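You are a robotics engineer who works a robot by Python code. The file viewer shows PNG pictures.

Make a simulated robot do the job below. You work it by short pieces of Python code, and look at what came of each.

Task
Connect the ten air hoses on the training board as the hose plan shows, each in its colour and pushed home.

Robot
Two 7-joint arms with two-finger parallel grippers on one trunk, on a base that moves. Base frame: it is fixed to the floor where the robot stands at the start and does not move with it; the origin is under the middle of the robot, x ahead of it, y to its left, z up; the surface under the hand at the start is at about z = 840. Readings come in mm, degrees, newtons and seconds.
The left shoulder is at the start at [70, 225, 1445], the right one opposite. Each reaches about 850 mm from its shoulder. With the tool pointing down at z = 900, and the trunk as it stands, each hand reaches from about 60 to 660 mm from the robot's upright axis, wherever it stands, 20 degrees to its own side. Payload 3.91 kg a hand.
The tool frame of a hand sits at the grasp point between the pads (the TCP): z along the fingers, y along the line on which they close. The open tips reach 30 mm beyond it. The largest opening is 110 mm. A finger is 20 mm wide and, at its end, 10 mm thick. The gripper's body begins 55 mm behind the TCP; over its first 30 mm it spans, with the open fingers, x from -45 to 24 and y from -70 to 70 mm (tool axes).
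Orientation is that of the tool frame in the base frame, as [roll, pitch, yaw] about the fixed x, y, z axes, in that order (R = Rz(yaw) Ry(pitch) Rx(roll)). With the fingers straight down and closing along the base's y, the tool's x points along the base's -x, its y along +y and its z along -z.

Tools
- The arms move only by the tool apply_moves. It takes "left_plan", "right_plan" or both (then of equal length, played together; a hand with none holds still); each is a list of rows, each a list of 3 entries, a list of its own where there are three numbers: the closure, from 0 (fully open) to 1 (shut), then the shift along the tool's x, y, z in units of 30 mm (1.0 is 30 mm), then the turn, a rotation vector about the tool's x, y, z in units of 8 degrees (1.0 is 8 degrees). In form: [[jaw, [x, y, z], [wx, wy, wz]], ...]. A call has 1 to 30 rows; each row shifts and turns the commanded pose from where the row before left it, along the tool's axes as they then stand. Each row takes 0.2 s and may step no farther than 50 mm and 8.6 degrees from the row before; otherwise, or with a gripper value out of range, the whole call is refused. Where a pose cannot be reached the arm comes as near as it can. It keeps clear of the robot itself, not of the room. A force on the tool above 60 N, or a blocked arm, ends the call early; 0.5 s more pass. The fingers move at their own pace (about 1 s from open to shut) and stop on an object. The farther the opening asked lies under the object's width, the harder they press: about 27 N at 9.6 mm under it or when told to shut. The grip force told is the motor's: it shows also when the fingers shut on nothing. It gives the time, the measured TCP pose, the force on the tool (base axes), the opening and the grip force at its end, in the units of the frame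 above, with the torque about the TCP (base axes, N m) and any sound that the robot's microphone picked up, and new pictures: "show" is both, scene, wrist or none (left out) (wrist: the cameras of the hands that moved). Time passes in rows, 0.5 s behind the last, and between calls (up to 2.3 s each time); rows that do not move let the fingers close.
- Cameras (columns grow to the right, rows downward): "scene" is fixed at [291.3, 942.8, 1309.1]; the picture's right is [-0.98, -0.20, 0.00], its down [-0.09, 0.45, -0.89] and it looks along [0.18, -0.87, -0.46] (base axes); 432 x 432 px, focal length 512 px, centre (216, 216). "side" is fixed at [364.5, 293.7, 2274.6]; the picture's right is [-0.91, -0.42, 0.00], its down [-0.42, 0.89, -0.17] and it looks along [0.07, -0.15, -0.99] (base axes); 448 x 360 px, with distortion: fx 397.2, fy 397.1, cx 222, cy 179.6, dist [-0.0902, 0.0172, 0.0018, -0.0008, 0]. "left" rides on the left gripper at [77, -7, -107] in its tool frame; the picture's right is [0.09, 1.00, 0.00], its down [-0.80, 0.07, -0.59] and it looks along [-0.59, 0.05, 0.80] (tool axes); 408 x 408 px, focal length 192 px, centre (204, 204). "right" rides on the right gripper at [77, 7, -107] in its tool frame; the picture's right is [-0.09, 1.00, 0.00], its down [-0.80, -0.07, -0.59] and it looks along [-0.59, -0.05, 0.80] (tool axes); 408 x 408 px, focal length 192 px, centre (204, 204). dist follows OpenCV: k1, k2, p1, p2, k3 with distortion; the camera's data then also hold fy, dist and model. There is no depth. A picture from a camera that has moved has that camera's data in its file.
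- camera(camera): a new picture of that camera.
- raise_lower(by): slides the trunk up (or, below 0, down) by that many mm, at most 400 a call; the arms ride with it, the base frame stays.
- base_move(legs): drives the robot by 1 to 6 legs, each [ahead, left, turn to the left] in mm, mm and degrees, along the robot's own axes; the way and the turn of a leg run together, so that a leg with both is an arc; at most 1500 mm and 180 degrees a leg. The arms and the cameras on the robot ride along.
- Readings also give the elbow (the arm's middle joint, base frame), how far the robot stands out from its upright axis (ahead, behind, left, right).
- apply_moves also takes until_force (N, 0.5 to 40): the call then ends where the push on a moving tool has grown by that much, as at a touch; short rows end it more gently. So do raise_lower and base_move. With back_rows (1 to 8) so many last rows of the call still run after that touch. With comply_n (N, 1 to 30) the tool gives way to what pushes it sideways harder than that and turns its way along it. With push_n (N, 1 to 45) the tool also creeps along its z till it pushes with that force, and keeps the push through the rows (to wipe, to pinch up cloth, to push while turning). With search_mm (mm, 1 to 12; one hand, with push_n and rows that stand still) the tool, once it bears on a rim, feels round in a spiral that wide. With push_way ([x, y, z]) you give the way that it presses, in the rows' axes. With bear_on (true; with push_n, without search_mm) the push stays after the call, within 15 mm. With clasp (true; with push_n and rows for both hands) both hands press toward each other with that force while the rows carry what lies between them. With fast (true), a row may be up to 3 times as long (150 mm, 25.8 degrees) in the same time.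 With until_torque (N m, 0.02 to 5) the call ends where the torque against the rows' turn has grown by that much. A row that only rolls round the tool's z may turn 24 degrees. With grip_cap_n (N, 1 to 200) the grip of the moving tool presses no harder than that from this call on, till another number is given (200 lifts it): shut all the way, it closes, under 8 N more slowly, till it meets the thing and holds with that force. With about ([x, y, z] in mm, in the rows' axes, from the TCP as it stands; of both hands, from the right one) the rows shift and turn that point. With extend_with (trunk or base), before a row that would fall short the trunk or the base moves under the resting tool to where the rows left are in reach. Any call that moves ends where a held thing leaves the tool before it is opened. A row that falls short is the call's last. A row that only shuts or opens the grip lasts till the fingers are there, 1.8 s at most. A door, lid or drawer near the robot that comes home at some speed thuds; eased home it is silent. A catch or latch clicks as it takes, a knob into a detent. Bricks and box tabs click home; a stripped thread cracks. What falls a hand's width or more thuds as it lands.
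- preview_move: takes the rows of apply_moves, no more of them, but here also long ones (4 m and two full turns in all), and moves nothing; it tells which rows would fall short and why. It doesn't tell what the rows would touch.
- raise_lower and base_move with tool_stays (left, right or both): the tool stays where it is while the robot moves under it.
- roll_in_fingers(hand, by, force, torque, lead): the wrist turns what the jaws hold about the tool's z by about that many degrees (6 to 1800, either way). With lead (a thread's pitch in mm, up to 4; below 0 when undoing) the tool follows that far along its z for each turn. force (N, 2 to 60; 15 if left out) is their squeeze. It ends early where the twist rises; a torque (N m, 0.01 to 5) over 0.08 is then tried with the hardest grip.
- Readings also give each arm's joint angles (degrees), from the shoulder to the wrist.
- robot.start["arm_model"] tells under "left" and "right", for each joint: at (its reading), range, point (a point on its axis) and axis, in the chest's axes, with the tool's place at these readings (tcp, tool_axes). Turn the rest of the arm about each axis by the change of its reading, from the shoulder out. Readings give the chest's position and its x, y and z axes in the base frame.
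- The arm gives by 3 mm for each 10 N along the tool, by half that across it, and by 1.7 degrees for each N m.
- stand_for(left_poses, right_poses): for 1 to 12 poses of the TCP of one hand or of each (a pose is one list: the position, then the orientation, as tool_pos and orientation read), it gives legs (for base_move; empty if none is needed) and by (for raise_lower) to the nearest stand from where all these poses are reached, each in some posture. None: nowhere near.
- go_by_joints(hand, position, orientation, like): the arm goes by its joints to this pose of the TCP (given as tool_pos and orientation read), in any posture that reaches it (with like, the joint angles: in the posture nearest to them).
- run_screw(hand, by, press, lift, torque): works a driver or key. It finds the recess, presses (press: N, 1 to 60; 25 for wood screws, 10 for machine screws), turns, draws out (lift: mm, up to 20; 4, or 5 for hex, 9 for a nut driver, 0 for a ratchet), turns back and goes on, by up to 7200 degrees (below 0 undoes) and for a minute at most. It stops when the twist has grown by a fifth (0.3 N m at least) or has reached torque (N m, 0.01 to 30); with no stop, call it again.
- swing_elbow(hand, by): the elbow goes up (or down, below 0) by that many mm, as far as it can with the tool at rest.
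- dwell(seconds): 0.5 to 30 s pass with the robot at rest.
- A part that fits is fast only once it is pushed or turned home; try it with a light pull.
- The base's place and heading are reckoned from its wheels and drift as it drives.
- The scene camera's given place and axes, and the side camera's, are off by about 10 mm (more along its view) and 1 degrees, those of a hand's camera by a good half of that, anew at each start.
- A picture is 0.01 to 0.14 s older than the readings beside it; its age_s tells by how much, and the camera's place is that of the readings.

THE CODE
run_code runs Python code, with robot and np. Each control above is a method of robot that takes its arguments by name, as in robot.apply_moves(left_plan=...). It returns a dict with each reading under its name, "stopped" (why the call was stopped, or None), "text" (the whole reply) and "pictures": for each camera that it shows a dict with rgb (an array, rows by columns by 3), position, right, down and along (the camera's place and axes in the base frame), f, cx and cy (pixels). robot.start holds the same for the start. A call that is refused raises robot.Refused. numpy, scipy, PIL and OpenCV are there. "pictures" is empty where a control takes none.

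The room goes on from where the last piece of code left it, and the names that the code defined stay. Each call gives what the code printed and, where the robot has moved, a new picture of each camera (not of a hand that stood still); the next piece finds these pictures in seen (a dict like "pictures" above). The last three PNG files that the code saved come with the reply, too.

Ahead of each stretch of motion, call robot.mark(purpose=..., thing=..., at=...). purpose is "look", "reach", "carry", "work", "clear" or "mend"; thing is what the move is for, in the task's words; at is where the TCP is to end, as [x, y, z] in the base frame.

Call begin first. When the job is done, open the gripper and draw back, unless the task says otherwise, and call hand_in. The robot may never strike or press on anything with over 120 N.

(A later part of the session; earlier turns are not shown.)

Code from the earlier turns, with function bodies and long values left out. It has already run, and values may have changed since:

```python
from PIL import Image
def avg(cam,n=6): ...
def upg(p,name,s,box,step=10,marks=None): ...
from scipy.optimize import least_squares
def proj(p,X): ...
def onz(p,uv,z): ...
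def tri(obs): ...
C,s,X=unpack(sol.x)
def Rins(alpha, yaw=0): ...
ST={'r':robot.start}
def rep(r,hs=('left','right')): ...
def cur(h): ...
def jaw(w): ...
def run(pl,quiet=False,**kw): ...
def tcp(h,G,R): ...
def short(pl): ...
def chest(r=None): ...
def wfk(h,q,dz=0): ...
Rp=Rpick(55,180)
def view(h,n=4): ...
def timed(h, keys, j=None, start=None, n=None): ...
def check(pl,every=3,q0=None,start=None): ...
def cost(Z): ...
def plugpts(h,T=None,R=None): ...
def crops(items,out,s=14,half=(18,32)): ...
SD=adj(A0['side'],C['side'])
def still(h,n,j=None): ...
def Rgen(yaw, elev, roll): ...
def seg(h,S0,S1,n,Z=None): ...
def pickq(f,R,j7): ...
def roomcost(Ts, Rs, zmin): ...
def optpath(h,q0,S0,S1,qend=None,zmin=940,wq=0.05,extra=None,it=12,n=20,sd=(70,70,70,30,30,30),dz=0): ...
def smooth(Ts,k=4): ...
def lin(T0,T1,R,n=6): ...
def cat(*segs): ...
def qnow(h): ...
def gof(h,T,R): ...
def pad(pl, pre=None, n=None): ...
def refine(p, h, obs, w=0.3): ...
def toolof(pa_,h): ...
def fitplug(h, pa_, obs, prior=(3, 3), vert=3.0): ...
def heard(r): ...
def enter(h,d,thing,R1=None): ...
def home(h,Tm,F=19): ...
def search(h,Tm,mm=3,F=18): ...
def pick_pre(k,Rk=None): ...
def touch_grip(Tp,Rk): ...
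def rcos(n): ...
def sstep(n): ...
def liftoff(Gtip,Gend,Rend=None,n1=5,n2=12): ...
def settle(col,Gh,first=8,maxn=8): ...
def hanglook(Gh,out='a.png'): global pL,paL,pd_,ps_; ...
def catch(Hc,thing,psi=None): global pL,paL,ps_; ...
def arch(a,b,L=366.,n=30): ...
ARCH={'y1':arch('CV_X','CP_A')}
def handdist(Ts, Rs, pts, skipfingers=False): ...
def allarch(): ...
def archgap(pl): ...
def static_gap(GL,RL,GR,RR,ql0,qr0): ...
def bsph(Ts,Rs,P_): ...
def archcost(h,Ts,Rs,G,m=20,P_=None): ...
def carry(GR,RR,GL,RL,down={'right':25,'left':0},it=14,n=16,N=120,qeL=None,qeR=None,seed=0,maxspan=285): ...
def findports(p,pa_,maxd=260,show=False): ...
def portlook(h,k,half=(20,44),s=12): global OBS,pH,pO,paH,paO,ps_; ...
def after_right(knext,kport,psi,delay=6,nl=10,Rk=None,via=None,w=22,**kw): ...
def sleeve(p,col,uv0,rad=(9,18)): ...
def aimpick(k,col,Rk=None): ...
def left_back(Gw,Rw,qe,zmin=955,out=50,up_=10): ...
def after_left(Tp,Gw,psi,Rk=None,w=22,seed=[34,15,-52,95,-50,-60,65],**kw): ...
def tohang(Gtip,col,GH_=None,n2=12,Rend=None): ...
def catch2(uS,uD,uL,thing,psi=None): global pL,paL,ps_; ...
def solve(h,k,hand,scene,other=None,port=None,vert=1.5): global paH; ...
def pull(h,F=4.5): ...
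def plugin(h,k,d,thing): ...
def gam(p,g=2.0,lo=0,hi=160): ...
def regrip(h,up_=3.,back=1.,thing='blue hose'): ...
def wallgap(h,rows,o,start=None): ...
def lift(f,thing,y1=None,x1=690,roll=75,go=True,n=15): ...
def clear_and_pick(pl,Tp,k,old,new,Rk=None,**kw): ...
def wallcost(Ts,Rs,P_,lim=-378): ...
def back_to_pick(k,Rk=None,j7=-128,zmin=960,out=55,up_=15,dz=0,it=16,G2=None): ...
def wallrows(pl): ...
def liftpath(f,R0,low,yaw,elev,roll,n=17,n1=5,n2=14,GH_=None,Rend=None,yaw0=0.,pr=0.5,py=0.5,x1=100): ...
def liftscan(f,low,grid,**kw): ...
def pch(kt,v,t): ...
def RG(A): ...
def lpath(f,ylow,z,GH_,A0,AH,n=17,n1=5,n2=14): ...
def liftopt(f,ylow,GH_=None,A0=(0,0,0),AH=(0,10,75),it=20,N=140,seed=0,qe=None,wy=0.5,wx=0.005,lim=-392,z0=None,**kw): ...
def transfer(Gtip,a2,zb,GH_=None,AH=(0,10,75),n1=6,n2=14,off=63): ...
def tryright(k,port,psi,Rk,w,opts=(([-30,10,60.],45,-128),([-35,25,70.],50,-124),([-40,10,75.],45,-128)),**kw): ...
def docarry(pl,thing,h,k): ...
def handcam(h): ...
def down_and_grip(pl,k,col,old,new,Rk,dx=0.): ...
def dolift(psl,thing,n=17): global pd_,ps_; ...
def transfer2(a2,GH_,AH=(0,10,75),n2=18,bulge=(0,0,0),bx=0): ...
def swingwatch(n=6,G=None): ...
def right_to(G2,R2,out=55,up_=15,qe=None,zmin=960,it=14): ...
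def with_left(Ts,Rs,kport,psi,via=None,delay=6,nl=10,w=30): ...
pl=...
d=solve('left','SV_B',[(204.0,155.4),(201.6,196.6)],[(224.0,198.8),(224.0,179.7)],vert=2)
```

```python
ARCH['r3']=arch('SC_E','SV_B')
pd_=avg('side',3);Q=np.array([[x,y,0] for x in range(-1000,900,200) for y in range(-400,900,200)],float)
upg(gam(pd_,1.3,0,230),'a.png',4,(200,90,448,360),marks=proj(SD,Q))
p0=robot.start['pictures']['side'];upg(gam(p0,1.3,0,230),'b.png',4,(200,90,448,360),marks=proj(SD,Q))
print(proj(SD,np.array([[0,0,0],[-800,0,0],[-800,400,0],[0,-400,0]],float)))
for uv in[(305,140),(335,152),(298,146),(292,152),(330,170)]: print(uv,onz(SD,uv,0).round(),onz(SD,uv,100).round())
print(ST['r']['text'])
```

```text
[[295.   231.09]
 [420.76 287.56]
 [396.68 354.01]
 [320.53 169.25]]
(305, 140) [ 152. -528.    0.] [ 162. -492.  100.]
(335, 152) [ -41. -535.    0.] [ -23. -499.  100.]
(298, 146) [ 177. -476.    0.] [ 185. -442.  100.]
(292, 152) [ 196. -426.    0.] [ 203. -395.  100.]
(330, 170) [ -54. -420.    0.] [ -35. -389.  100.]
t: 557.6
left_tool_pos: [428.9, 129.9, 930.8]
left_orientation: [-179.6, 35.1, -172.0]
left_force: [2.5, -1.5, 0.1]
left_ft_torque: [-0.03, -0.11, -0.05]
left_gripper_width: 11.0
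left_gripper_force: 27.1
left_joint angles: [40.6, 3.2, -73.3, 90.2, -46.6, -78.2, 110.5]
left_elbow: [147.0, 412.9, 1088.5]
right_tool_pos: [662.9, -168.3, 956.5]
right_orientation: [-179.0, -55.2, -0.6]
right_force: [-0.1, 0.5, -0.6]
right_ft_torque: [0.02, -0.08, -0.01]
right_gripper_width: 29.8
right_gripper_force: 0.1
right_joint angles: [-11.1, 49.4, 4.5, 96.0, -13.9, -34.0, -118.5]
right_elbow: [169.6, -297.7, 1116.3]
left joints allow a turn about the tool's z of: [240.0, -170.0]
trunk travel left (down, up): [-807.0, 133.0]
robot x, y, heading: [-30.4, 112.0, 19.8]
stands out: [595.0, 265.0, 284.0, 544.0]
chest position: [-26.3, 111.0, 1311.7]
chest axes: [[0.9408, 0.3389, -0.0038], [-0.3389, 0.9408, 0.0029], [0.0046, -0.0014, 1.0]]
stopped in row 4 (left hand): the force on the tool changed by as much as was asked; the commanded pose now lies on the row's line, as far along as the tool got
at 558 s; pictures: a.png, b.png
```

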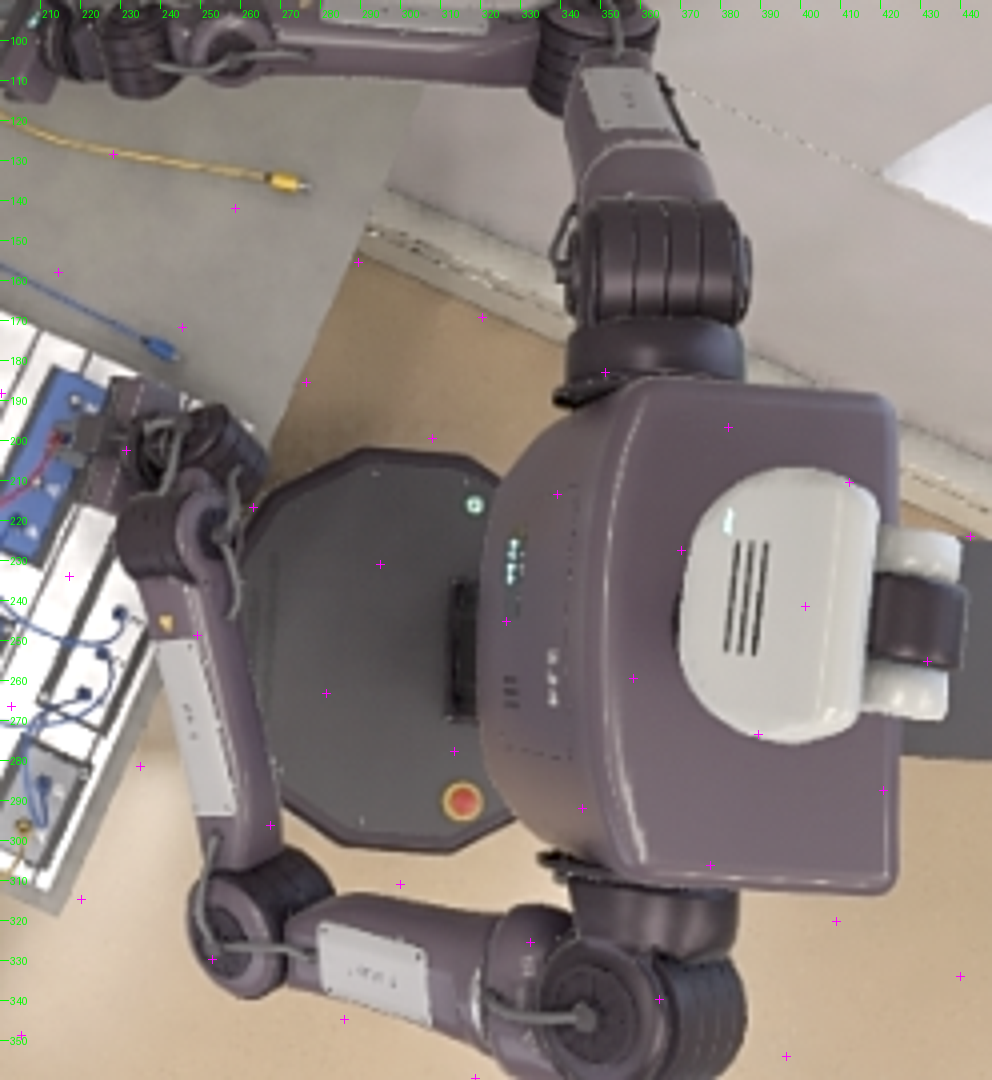

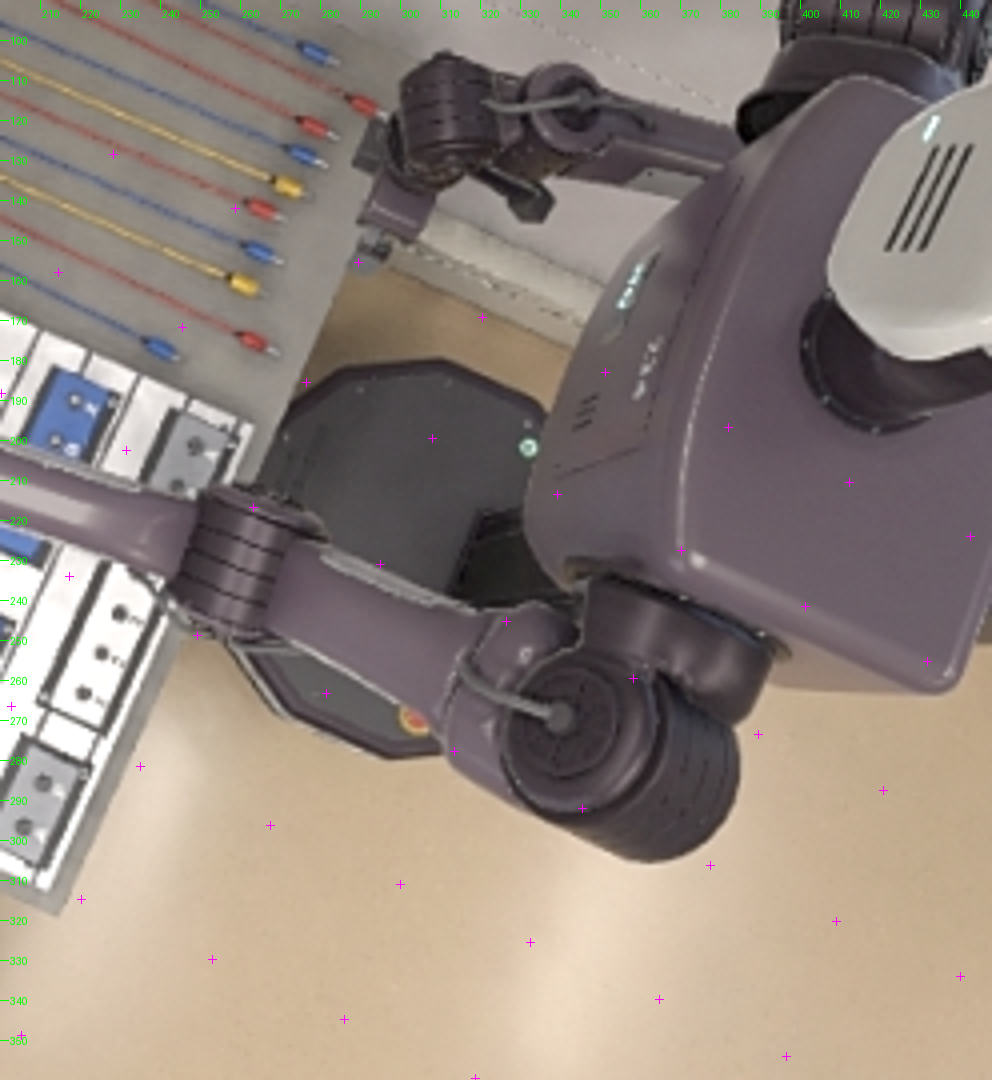

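```python
T,R=cur('left');T1=T-R[:,2]*50+[0,0,10];G2=np.array([385.,108,995])
pl={'left_plan':[[jaw(22),[0,0,0],[0,0,0]]]+timed('left',[(3,T1,R,jaw(22)),(6,tcp('left',G2,Rins(35,5)),Rins(35,5),jaw(30))],j=jaw(22))['left_plan']}
o=check(pl);archgap(pl);print(short(pl))
robot.mark(purpose='clear',thing='red hose',at=list(tcp('left',G2,Rins(35,5))));r=run(pl)
ps_=avg('scene',3);upg(ps_,'a.png',5,(80,120,320,340))
```

```text
left end q [  21.   -5.  -57.  107.  -59. -101.  101.] min margin [87. 18. 74. 37. 25. 14. 62.] err 0.0 elbow y min 345 z min 1038 end elbow [  81.  345. 1038.]
left to arches [-5, 0, 8, 17, 30, 44, 52] tip 12
(7, 'every row is in reach')
t 560.2 stopped None chest [-27.5, 112.5, 1312.2]
left pos=[363.2, 104.0, 1016.1] orient=[179.5, 34.9, -175.0] force=[0.0, 0.5, -0.8] torque=[0.01, -0.02, 0.03] width=30.0 force=0.1 joint =[20.6, -5.3, -57.6, 106.4, -56.8, -101.8, 99.2] elbow=[82.4, 348.9, 1037.3]
  | left joints allow a turn about the tool's z of: [0.0, -160.0]
at 560 s; pictures: scene, left, side, a.png
```

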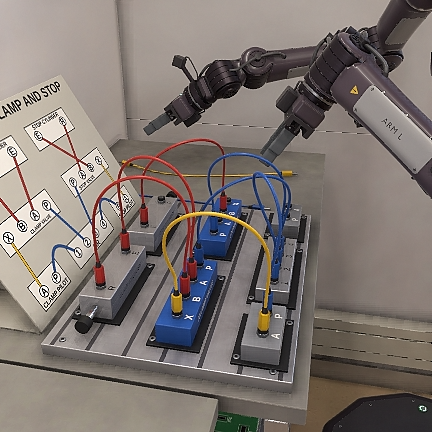

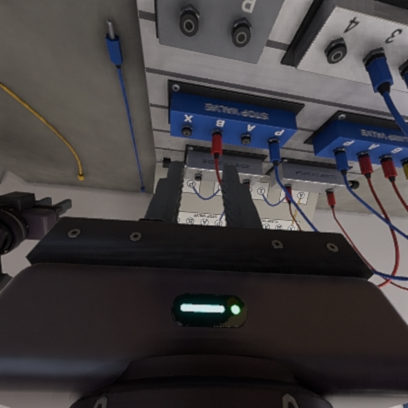

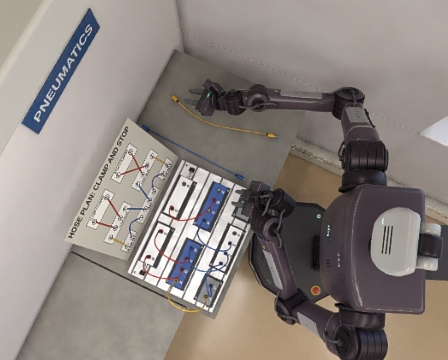

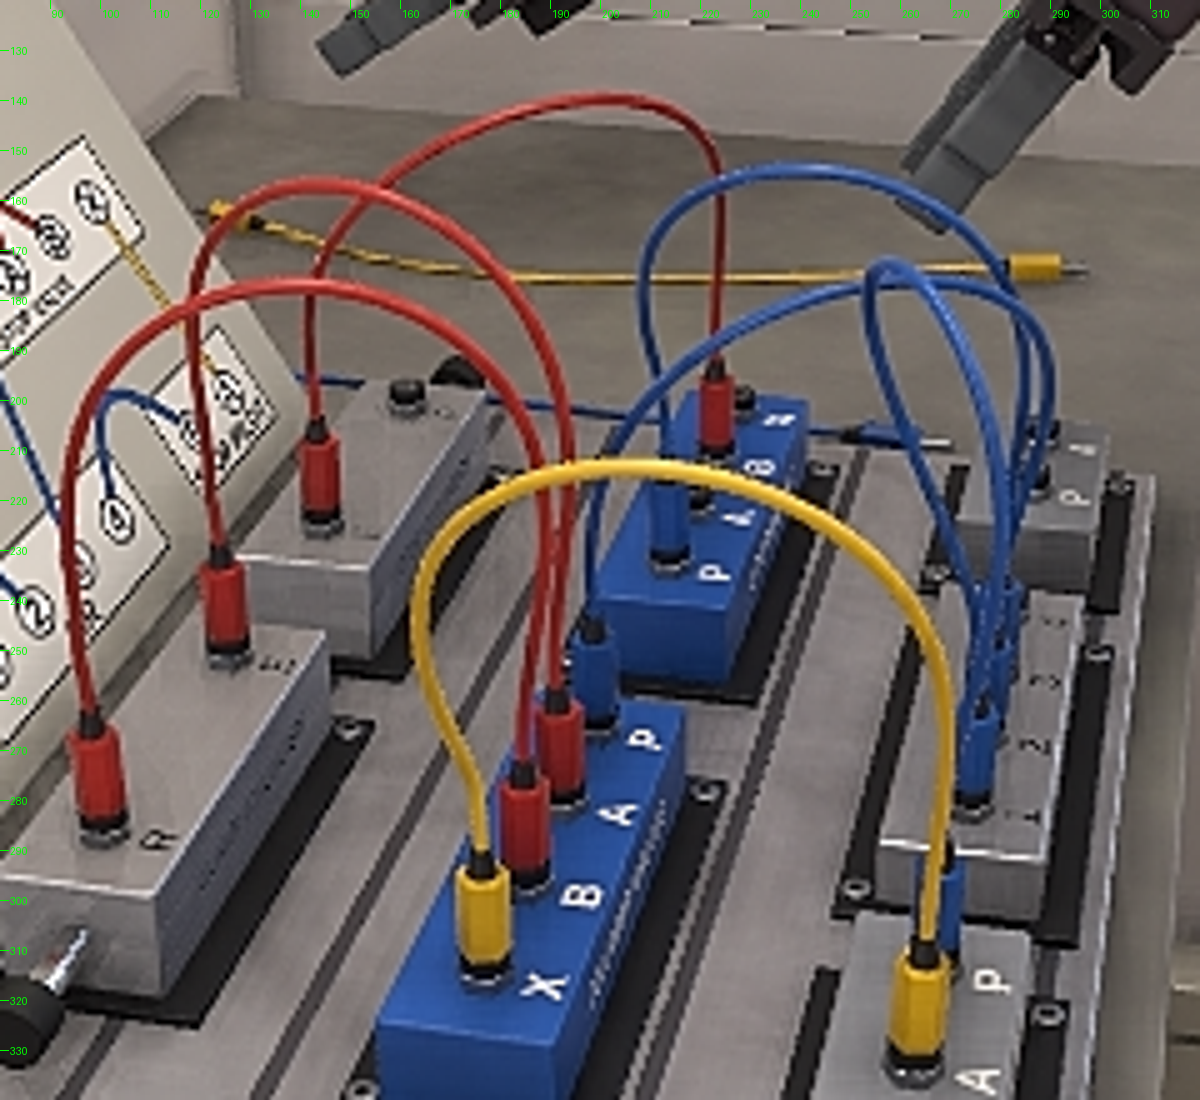

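```python
print([onz(SD,u,840).round() for u in((307.5,107),(292,145),(270,195),(215,319))])
def basepose(r=None): return np.array((r or ST['r'])['robot x, y, heading'])
def leg(dx,dy,dth=0.):
    th=np.radians(basepose()[2]);return [float(np.cos(th)*dx+np.sin(th)*dy),float(-np.sin(th)*dx+np.cos(th)*dy),float(dth)]
STAND0=basepose().copy();CH0=chest()[0].copy()
robot.mark(purpose='mend',thing='red hose',at=list(cur('right')[0]+[-480,0,-400]))
r=robot.base_move(legs=[leg(-480,0)]);ST['r']=r;rep(r,['left','right']);print(basepose())
pR,paR=view('right',2);upg(pR,'a.png',3,(0,0,408,260))
```

```text
[array([ 272., -355.,  840.]), array([ 269., -188.,  840.]), array([270.,  22., 840.]), array([273., 507., 840.])]
t 562.9 stopped None chest [-493.8, 112.8, 1312.4]
left pos=[-100.8, 105.7, 1016.4] orient=[179.3, 35.0, -174.9] force=[0.2, -0.1, -0.3] torque=[0.01, -0.01, -0.01] width=30.0 force=0.1 joint =[20.8, -5.3, -57.5, 106.0, -56.8, -101.6, 99.3] elbow=[-382.0, 347.8, 1037.5]
right pos=[200.0, -167.6, 957.5] orient=[-179.0, -55.3, -0.5] force=[0.6, -0.1, 0.1] torque=[-0.03, 0.03, 0.02] width=29.8 force=0.1 joint =[-10.4, 49.2, 4.0, 95.3, -14.0, -33.9, -118.7] elbow=[-290.4, -295.5, 1116.6]
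[-496.1  114.8   19.8]
at 563 s; pictures: scene, right, left, side, a.png
```

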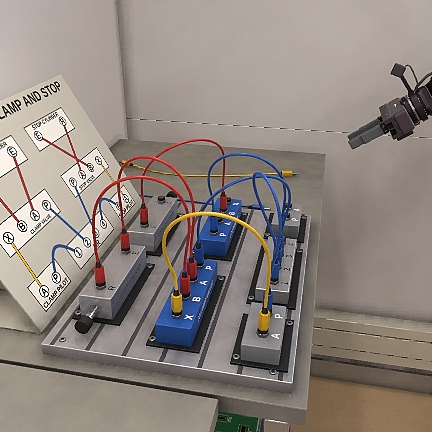

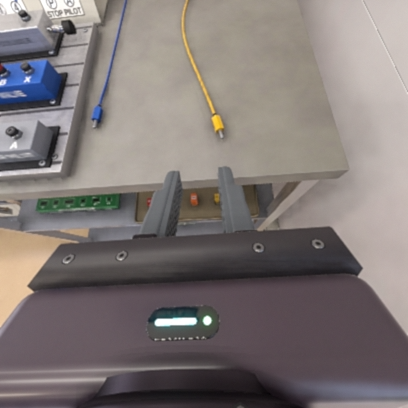

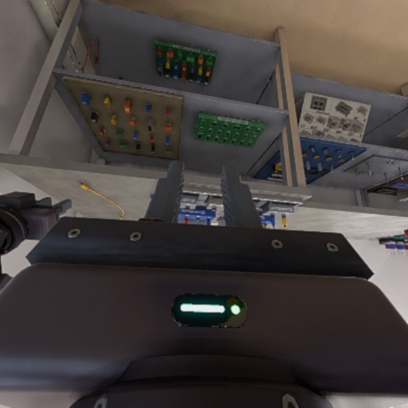

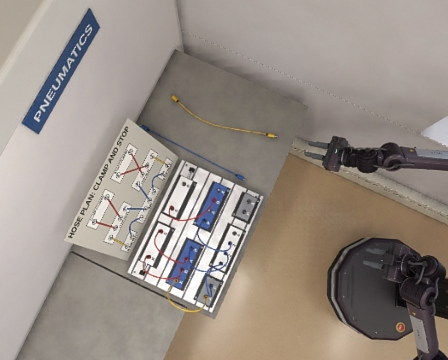

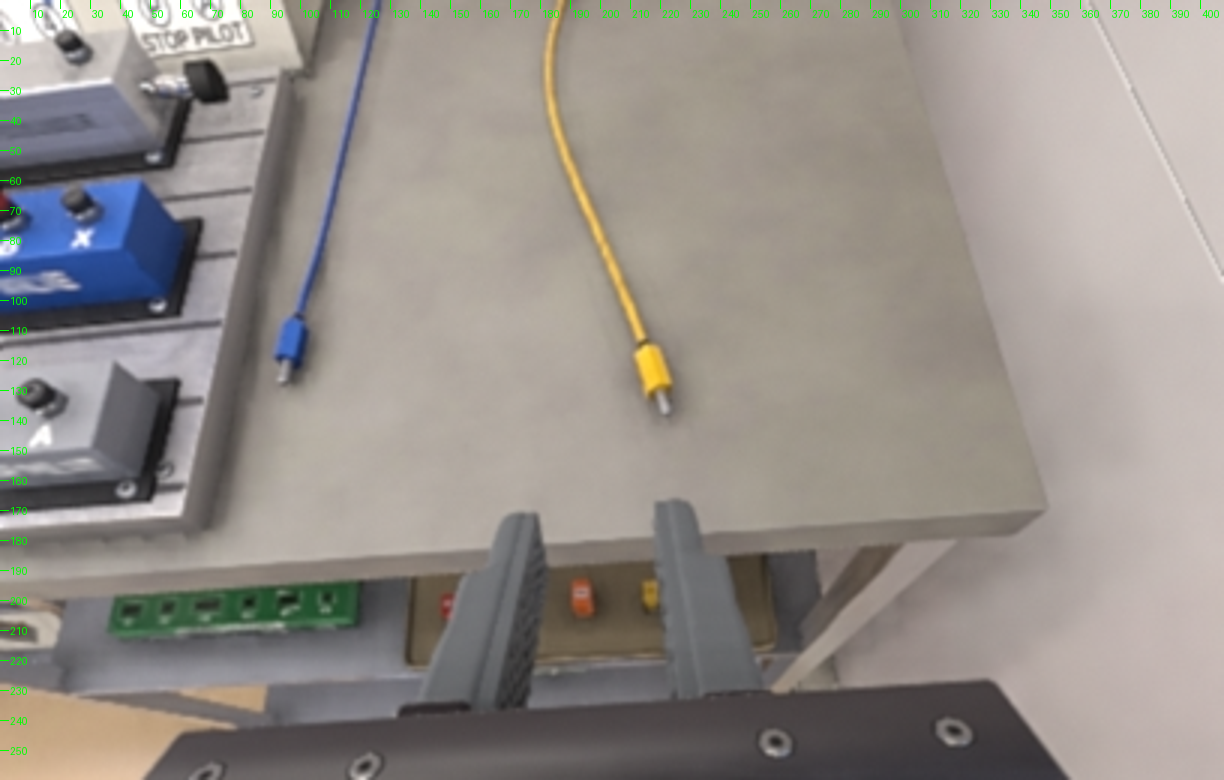

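```python
pL,_=view('left',8);paL=handcam('left')
im=Image.fromarray(gam(pL,1.6,10,150)).rotate(180);im.crop((88,208,408,408)).resize((1440,900),Image.BICUBIC).save('a.png')
upg(gam(pL,1.5,15,120),'b.png',10,(20,0,150,110))
```

```text
at 563 s; pictures: a.png, b.png
```

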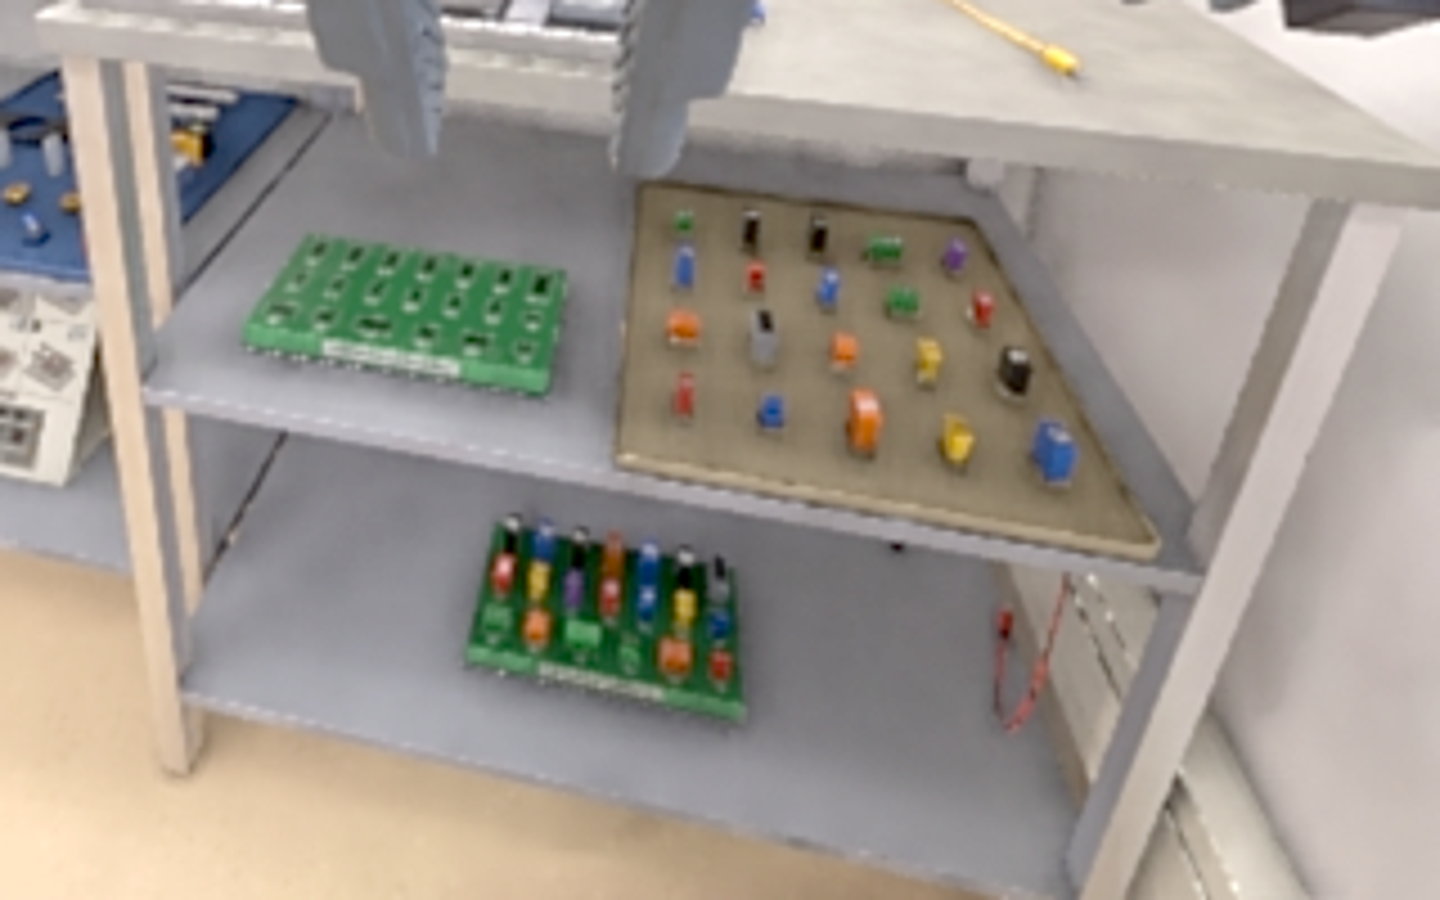

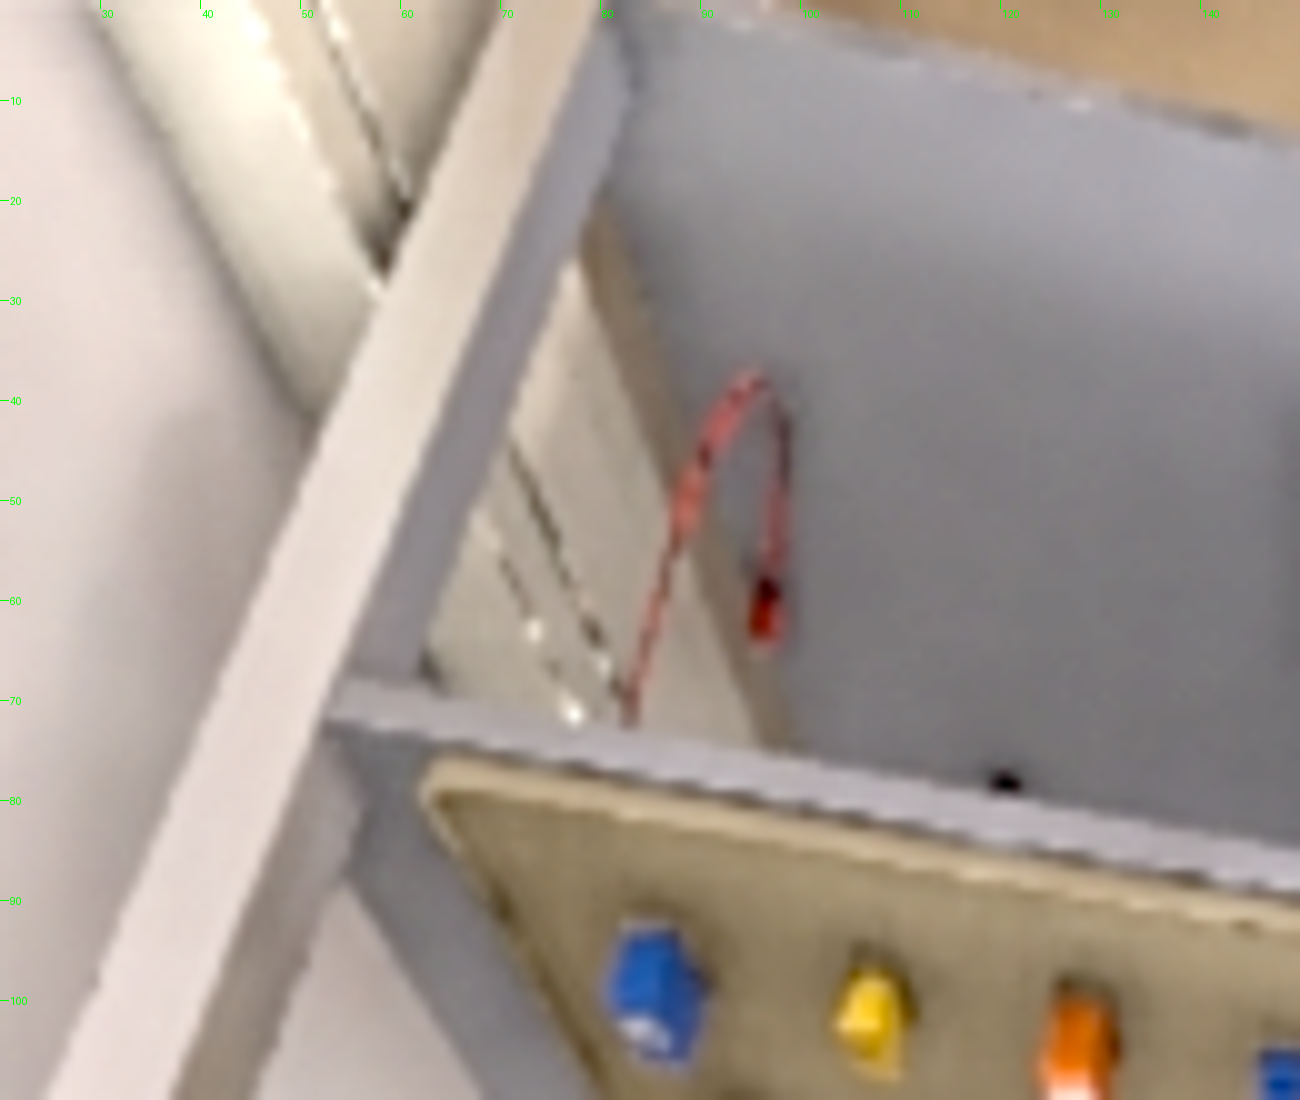

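```python
def onx(c,uv,x):
    a=onz(c,uv,0.);p=np.array(c['position']);return p+(a-p)*(x-p[0])/(a[0]-p[0])
def un(x,y): return (408-(88+x/4.5),408-(208+y/4.5))
for nm,uv in [('mid top R',(56,71.5)),('mid bot R',(56,68)),('mid top L',un(145,385)),('low top R',(85,0.5)),('low top L',un(185,690)),('leg L foot',un(178,775)),('table top edge',un(1000,125)),('table bottom edge',un(1000,168)),('leg R top in',un(1350,205)),('leg R top out',un(1400,208))]:
    print(nm,np.round(uv,1),[onx(paL,uv,x).round() for x in(270,290,310)])
print('foot',onz(paL,un(178,775),0).round())
for z in(80,120,160): print(z,[onz(paL,uv,z).round() for uv in((96.5,61.5),(98.3,44),(95.5,37.5),(120.5,78),un(745,715),un(745,570),un(465,660),(80,20),(100,75))])
pR,_=view('right',4);paR=handcam('right');print(tri([(paL,(52,71.5)),(paR,(268,222))]))
```

```text
mid top R [56.  71.5] [array([ 270., -302.,  523.]), array([ 290., -318.,  501.]), array([ 310., -334.,  479.])]
mid bot R [56 68] [array([ 270., -305.,  509.]), array([ 290., -321.,  487.]), array([ 310., -337.,  464.])]
mid top L [287.8 114.4] [array([270., 450., 540.]), array([290., 465., 519.]), array([310., 479., 498.])]
low top R [85.   0.5] [array([ 270., -296.,  176.]), array([ 290., -311.,  140.]), array([ 310., -327.,  104.])]
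low top L [278.9  46.7] [array([270., 447., 196.]), array([290., 462., 160.]), array([310., 477., 125.])]
leg L foot [280.4  27.8] [array([270., 466.,  73.]), array([290., 481.,  33.]), array([310., 496.,  -7.])]
table top edge [ 97.8 172.2] [array([ 270., -122.,  838.]), array([ 290., -131.,  829.]), array([ 310., -139.,  820.])]
table bottom edge [ 97.8 162.7] [array([ 270., -127.,  810.]), array([ 290., -136.,  800.]), array([ 310., -145.,  790.])]
leg R top in [ 20.  154.4] [array([ 270., -312.,  811.]), array([ 290., -328.,  801.]), array([ 310., -344.,  791.])]
leg R top out [  8.9 153.8] [array([ 270., -336.,  813.]), array([ 290., -353.,  802.]), array([ 310., -371.,  792.])]
foot [306. 494.   0.]
80 [array([ 573., -379.,   80.]), array([ 483., -341.,   80.]), array([ 456., -344.,   80.]), array([ 646., -279.,   80.]), array([420., -76.,  80.]), array([581., -88.,  80.]), array([418., 219.,  80.]), array([ 396., -385.,   80.]), array([ 649., -387.,   80.])]
120 [array([ 541., -360.,  120.]), array([ 454., -323.,  120.]), array([ 428., -326.,  120.]), array([ 610., -264.,  120.]), array([394., -69., 120.]), array([548., -81., 120.]), array([392., 213., 120.]), array([ 371., -366.,  120.]), array([ 613., -368.,  120.])]
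160 [array([ 508., -341.,  160.]), array([ 425., -306.,  160.]), array([ 400., -309.,  160.]), array([ 575., -249.,  160.]), array([368., -62., 160.]), array([515., -74., 160.]), array([366., 208., 160.]), array([ 346., -347.,  160.]), array([ 578., -349.,  160.])]
[ 277.9  -324.86  514.41]
at 563 s; pictures: none, as the robot has not moved
```

```python
for z in(150,200,250,300,350): print(z,(onz(SD,(315.5,290.3),z)-onz(SD,(399.5,327.5),z)).round())
print(robot.start['arm_model'].keys(),[k for k in robot.start])
for h in('left','right'): print(h,wfk(h,qnow(h))[2].round().tolist())
```

```text
150 [491.   1.   0.]
200 [480.   1.   0.]
250 [468.   1.   0.]
300 [457.   1.   0.]
350 [445.   1.   0.]
dict_keys(['left', 'right']) ['stopped', 'text', 't', 'left_tool_pos', 'left_orientation', 'left_force', 'left_ft_torque', 'left_gripper_width', 'left_gripper_force', 'left_joint angles', 'left_elbow', 'right_tool_pos', 'right_orientation', 'right_force', 'right_ft_torque', 'right_gripper_width', 'right_gripper_force', 'right_joint angles', 'right_elbow', 'trunk travel left (down, up)', 'robot x, y, heading', 'stands out', 'chest position', 'chest axes', 'pictures', 'arm_model']
left [[-485.0, 281.0, 1313.0], [-509.0, 347.0, 1313.0], [-476.0, 350.0, 1229.0], [-384.0, 345.0, 1039.0], [-202.0, 167.0, 1168.0], [-213.0, 93.0, 1173.0], [-181.0, 96.0, 1128.0]]
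right [[-379.0, -11.0, 1313.0], [-356.0, -76.0, 1313.0], [-342.0, -144.0, 1255.0], [-292.0, -296.0, 1117.0], [-22.0, -207.0, 1085.0], [40.0, -170.0, 1067.0], [85.0, -169.0, 1035.0]]
at 563 s; pictures: none, as the robot has not moved
```

```python
robot.mark(purpose='mend',thing='red hose',at=list(cur('right')[0]+[0,0,-620]))
r=robot.raise_lower(by=-400);ST['r']=r;print(r['stopped'],heard(r))
if not r['stopped']:
    pL1,_=view('left',4);paL1=handcam('left')
    r=robot.raise_lower(by=-220);ST['r']=r;rep(r,['left','right'])
pL2,_=view('left',6);paL2=handcam('left');pR2,_=view('right',6);paR2=handcam('right')
upg(gam(pR2,1.4,0,200),'a.png',4,(40,0,400,240));upg(gam(pL2,1.5,10,150),'b.png',5,(0,60,280,240));upg(gam(pL1,1.5,10,150),'c.png',5,(0,30,280,230))
```

```text
None []
t 571.4 stopped None chest [-492.3, 113.1, 694.2]
left pos=[-100.4, 105.6, 396.5] orient=[179.4, 34.9, -174.8] force=[-0.8, -0.3, 0.3] torque=[-0.01, 0.01, 0.01] width=30.0 force=0.1 joint =[21.2, -4.9, -58.1, 106.0, -55.8, -101.3, 99.0] elbow=[-379.3, 350.5, 422.7]
right pos=[199.2, -166.1, 336.9] orient=[-179.0, -55.2, -0.5] force=[0.1, 0.5, -1.5] torque=[-0.02, -0.01, 0.0] width=29.8 force=0.1 joint =[-10.6, 49.4, 3.9, 95.3, -13.8, -33.7, -118.6] elbow=[-292.5, -295.5, 501.2]
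at 571 s; pictures: scene, right, left, side, a.png, b.png, c.png
```

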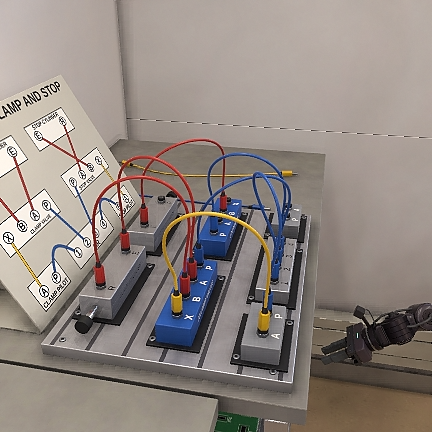

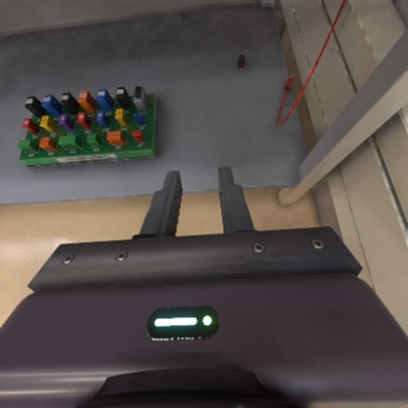

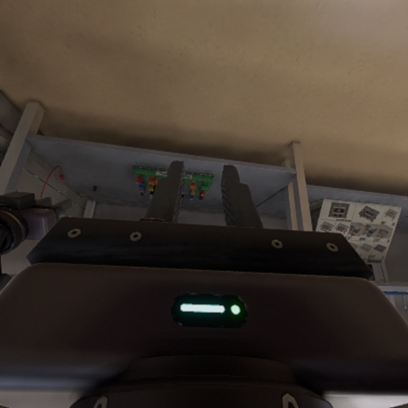

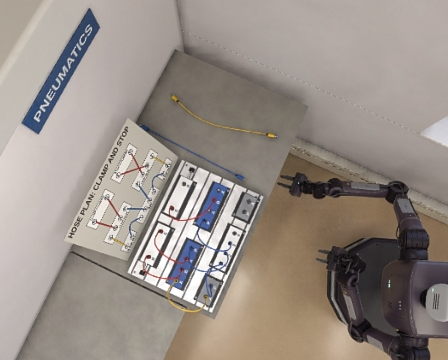

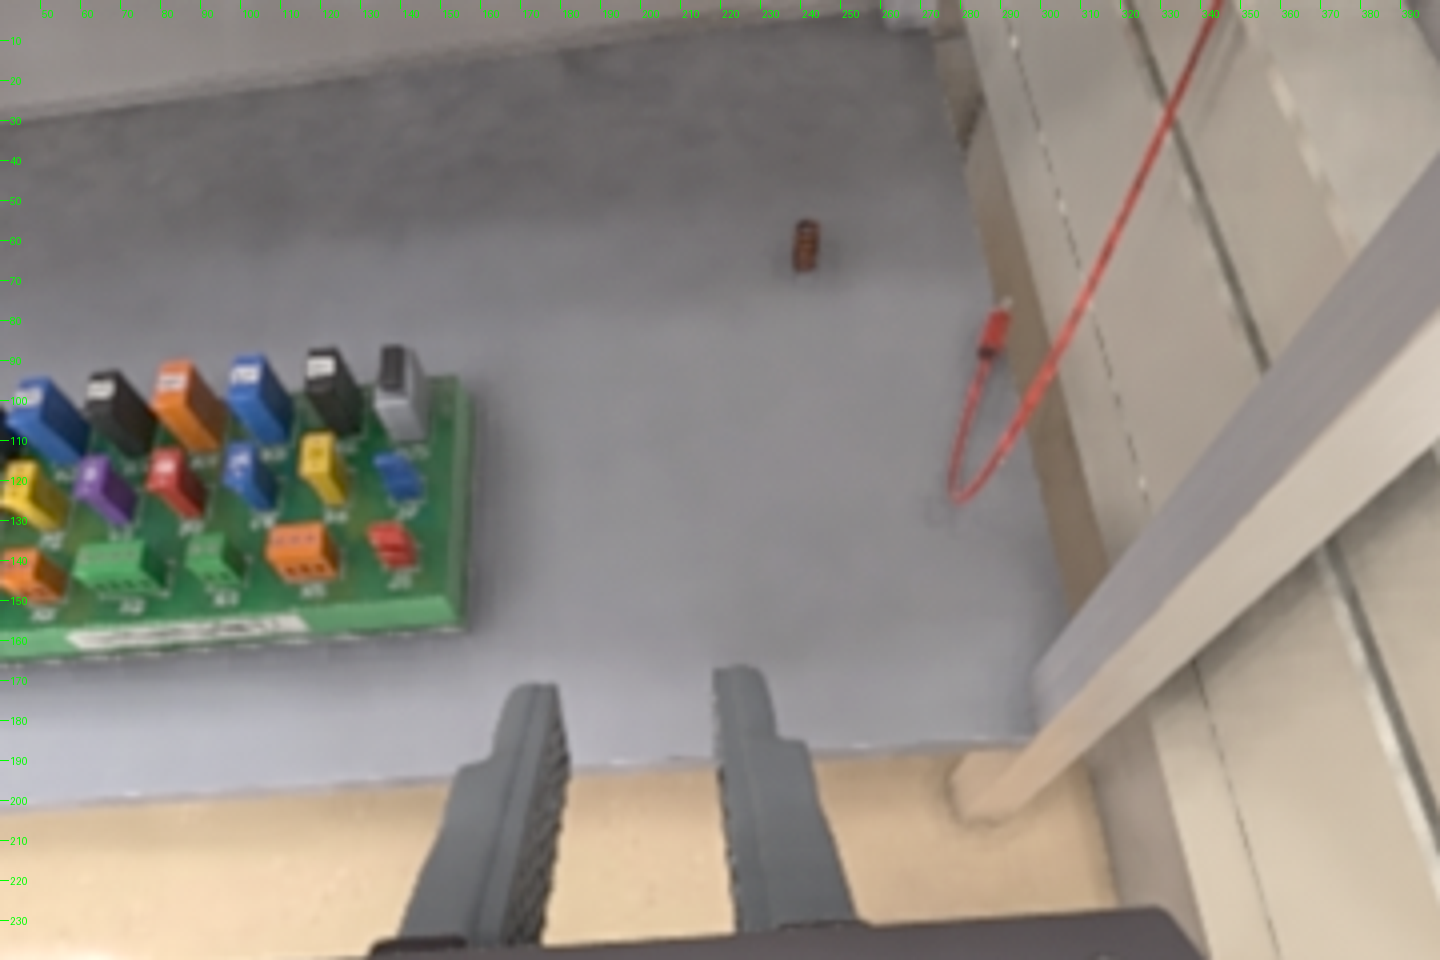

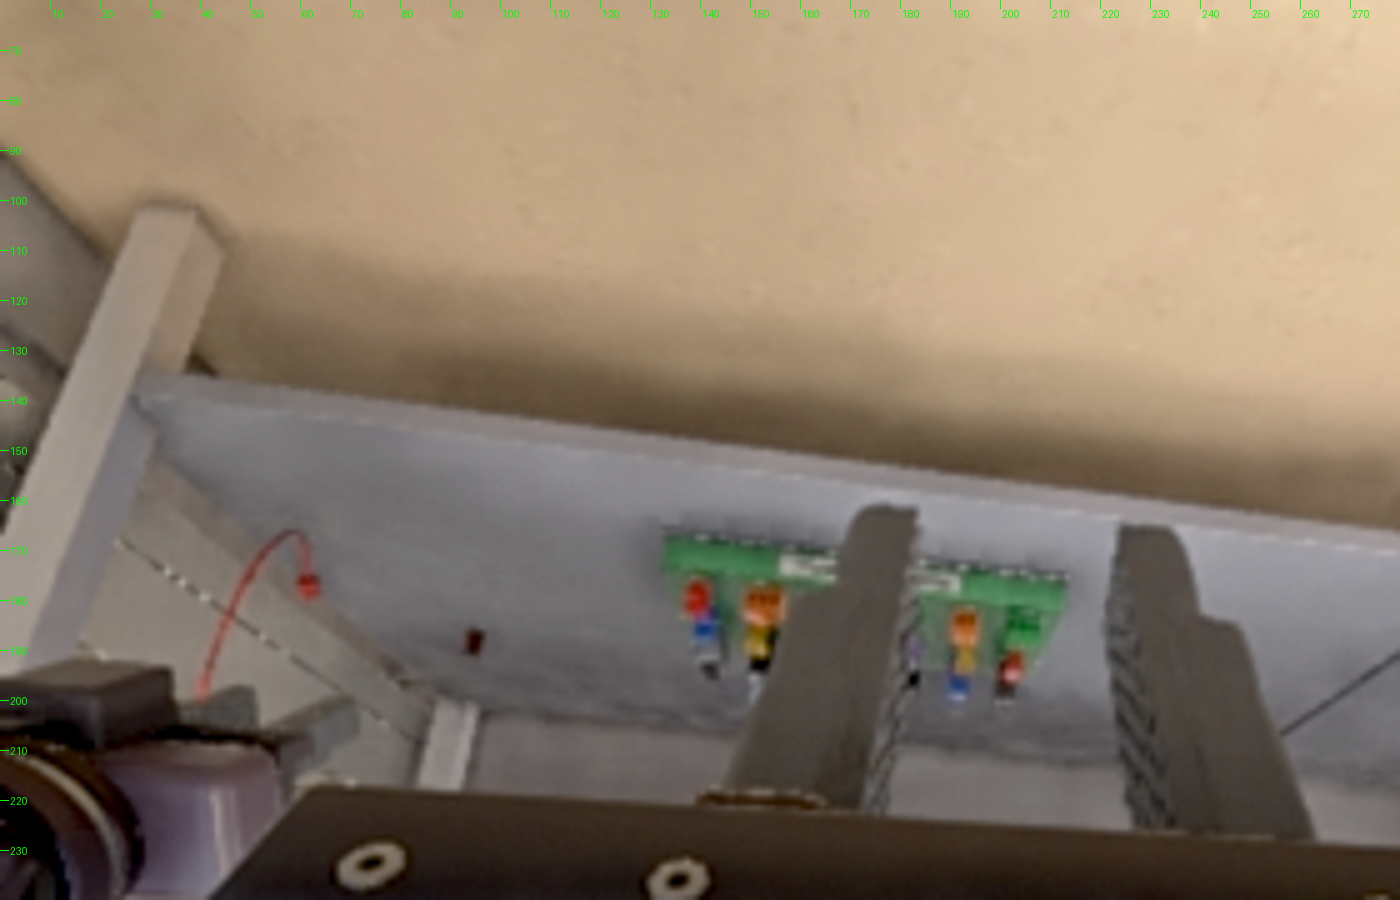

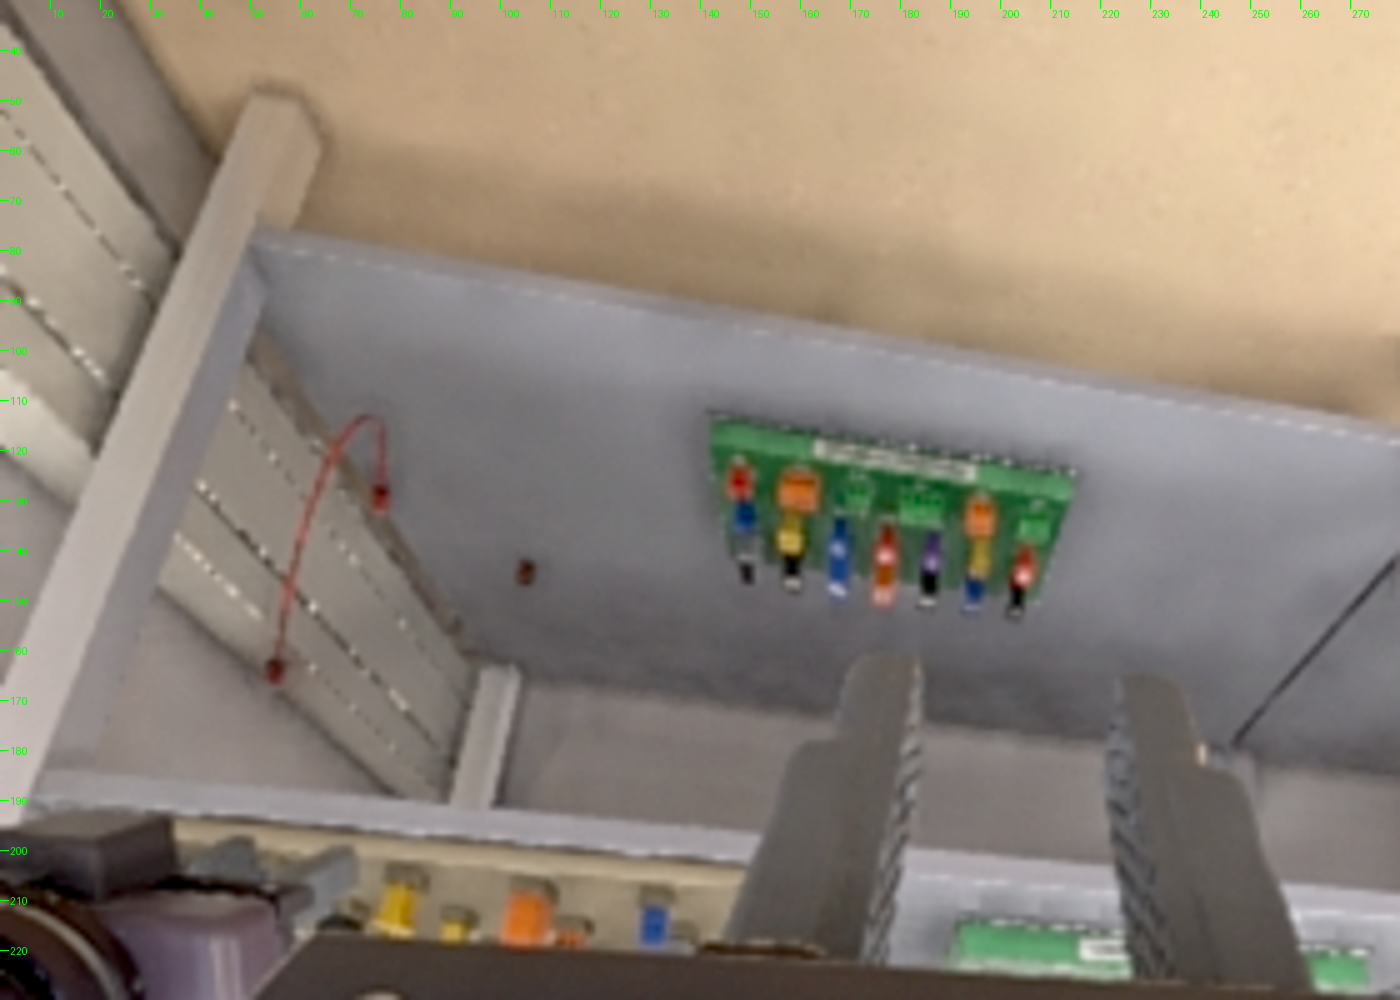

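```python
paL0=paL;pL0=pL
def T_(*o):
    o=[(c,u) for c,u in zip((paL0,paL1,paL2,paR2),o) if u is not None];s_=least_squares(lambda G:np.concatenate([proj(c,G)[0]-u for c,u in o]),tri(o));print(s_.x.round(1),s_.fun.round(1));return s_.x
print('plug A');PA=T_((96.5,61.5),(76,129.5),(61.7,177),(288.7,82))
print('brown part');T_(None,(105.3,144.5),(94.8,188.3),(241.3,61))
print('shelf corner at leg');T_(None,(50,78),(27,139),(298,185.5))
print('leg foot inner front');T_(None,(59,48.5),(38.5,101),(280,204))
print('pcb front right');T_(None,(141.8,112.5),(133,166.5),(156.5,157))
upg(gam(pR2,1.4,0,200),'a.png',9,(255,0,365,140),step=5);upg(gam(pL1,1.5,10,150),'b.png',13,(35,100,105,180),step=5);upg(gam(pL2,1.5,10,150),'c.png',15,(25,155,85,215),step=5)
```

```text
plug A
[ 529.  -355.1  134.5] [-0.3 -0.  -0.1  0.5  0.2 -0.1 -0.   0.2]
brown part
[ 599.6 -259.2  141.8] [-0.3 -0.   0.  -0.2 -0.1 -0.1]
shelf corner at leg
[ 287.2 -325.8  133.3] [-0.3  0.4 -0.9 -0.4 -0.8 -0.3]
leg foot inner front
[ 294.  -337.    -2.5] [ 0.2  0.7  0.3 -0.4  0.5  0.4]
pcb front right
[371.2 -64.8 134.9] [-0.1  0.3 -0.5 -0.8 -0.4 -0.2]
at 571 s; pictures: a.png, b.png, c.png
```

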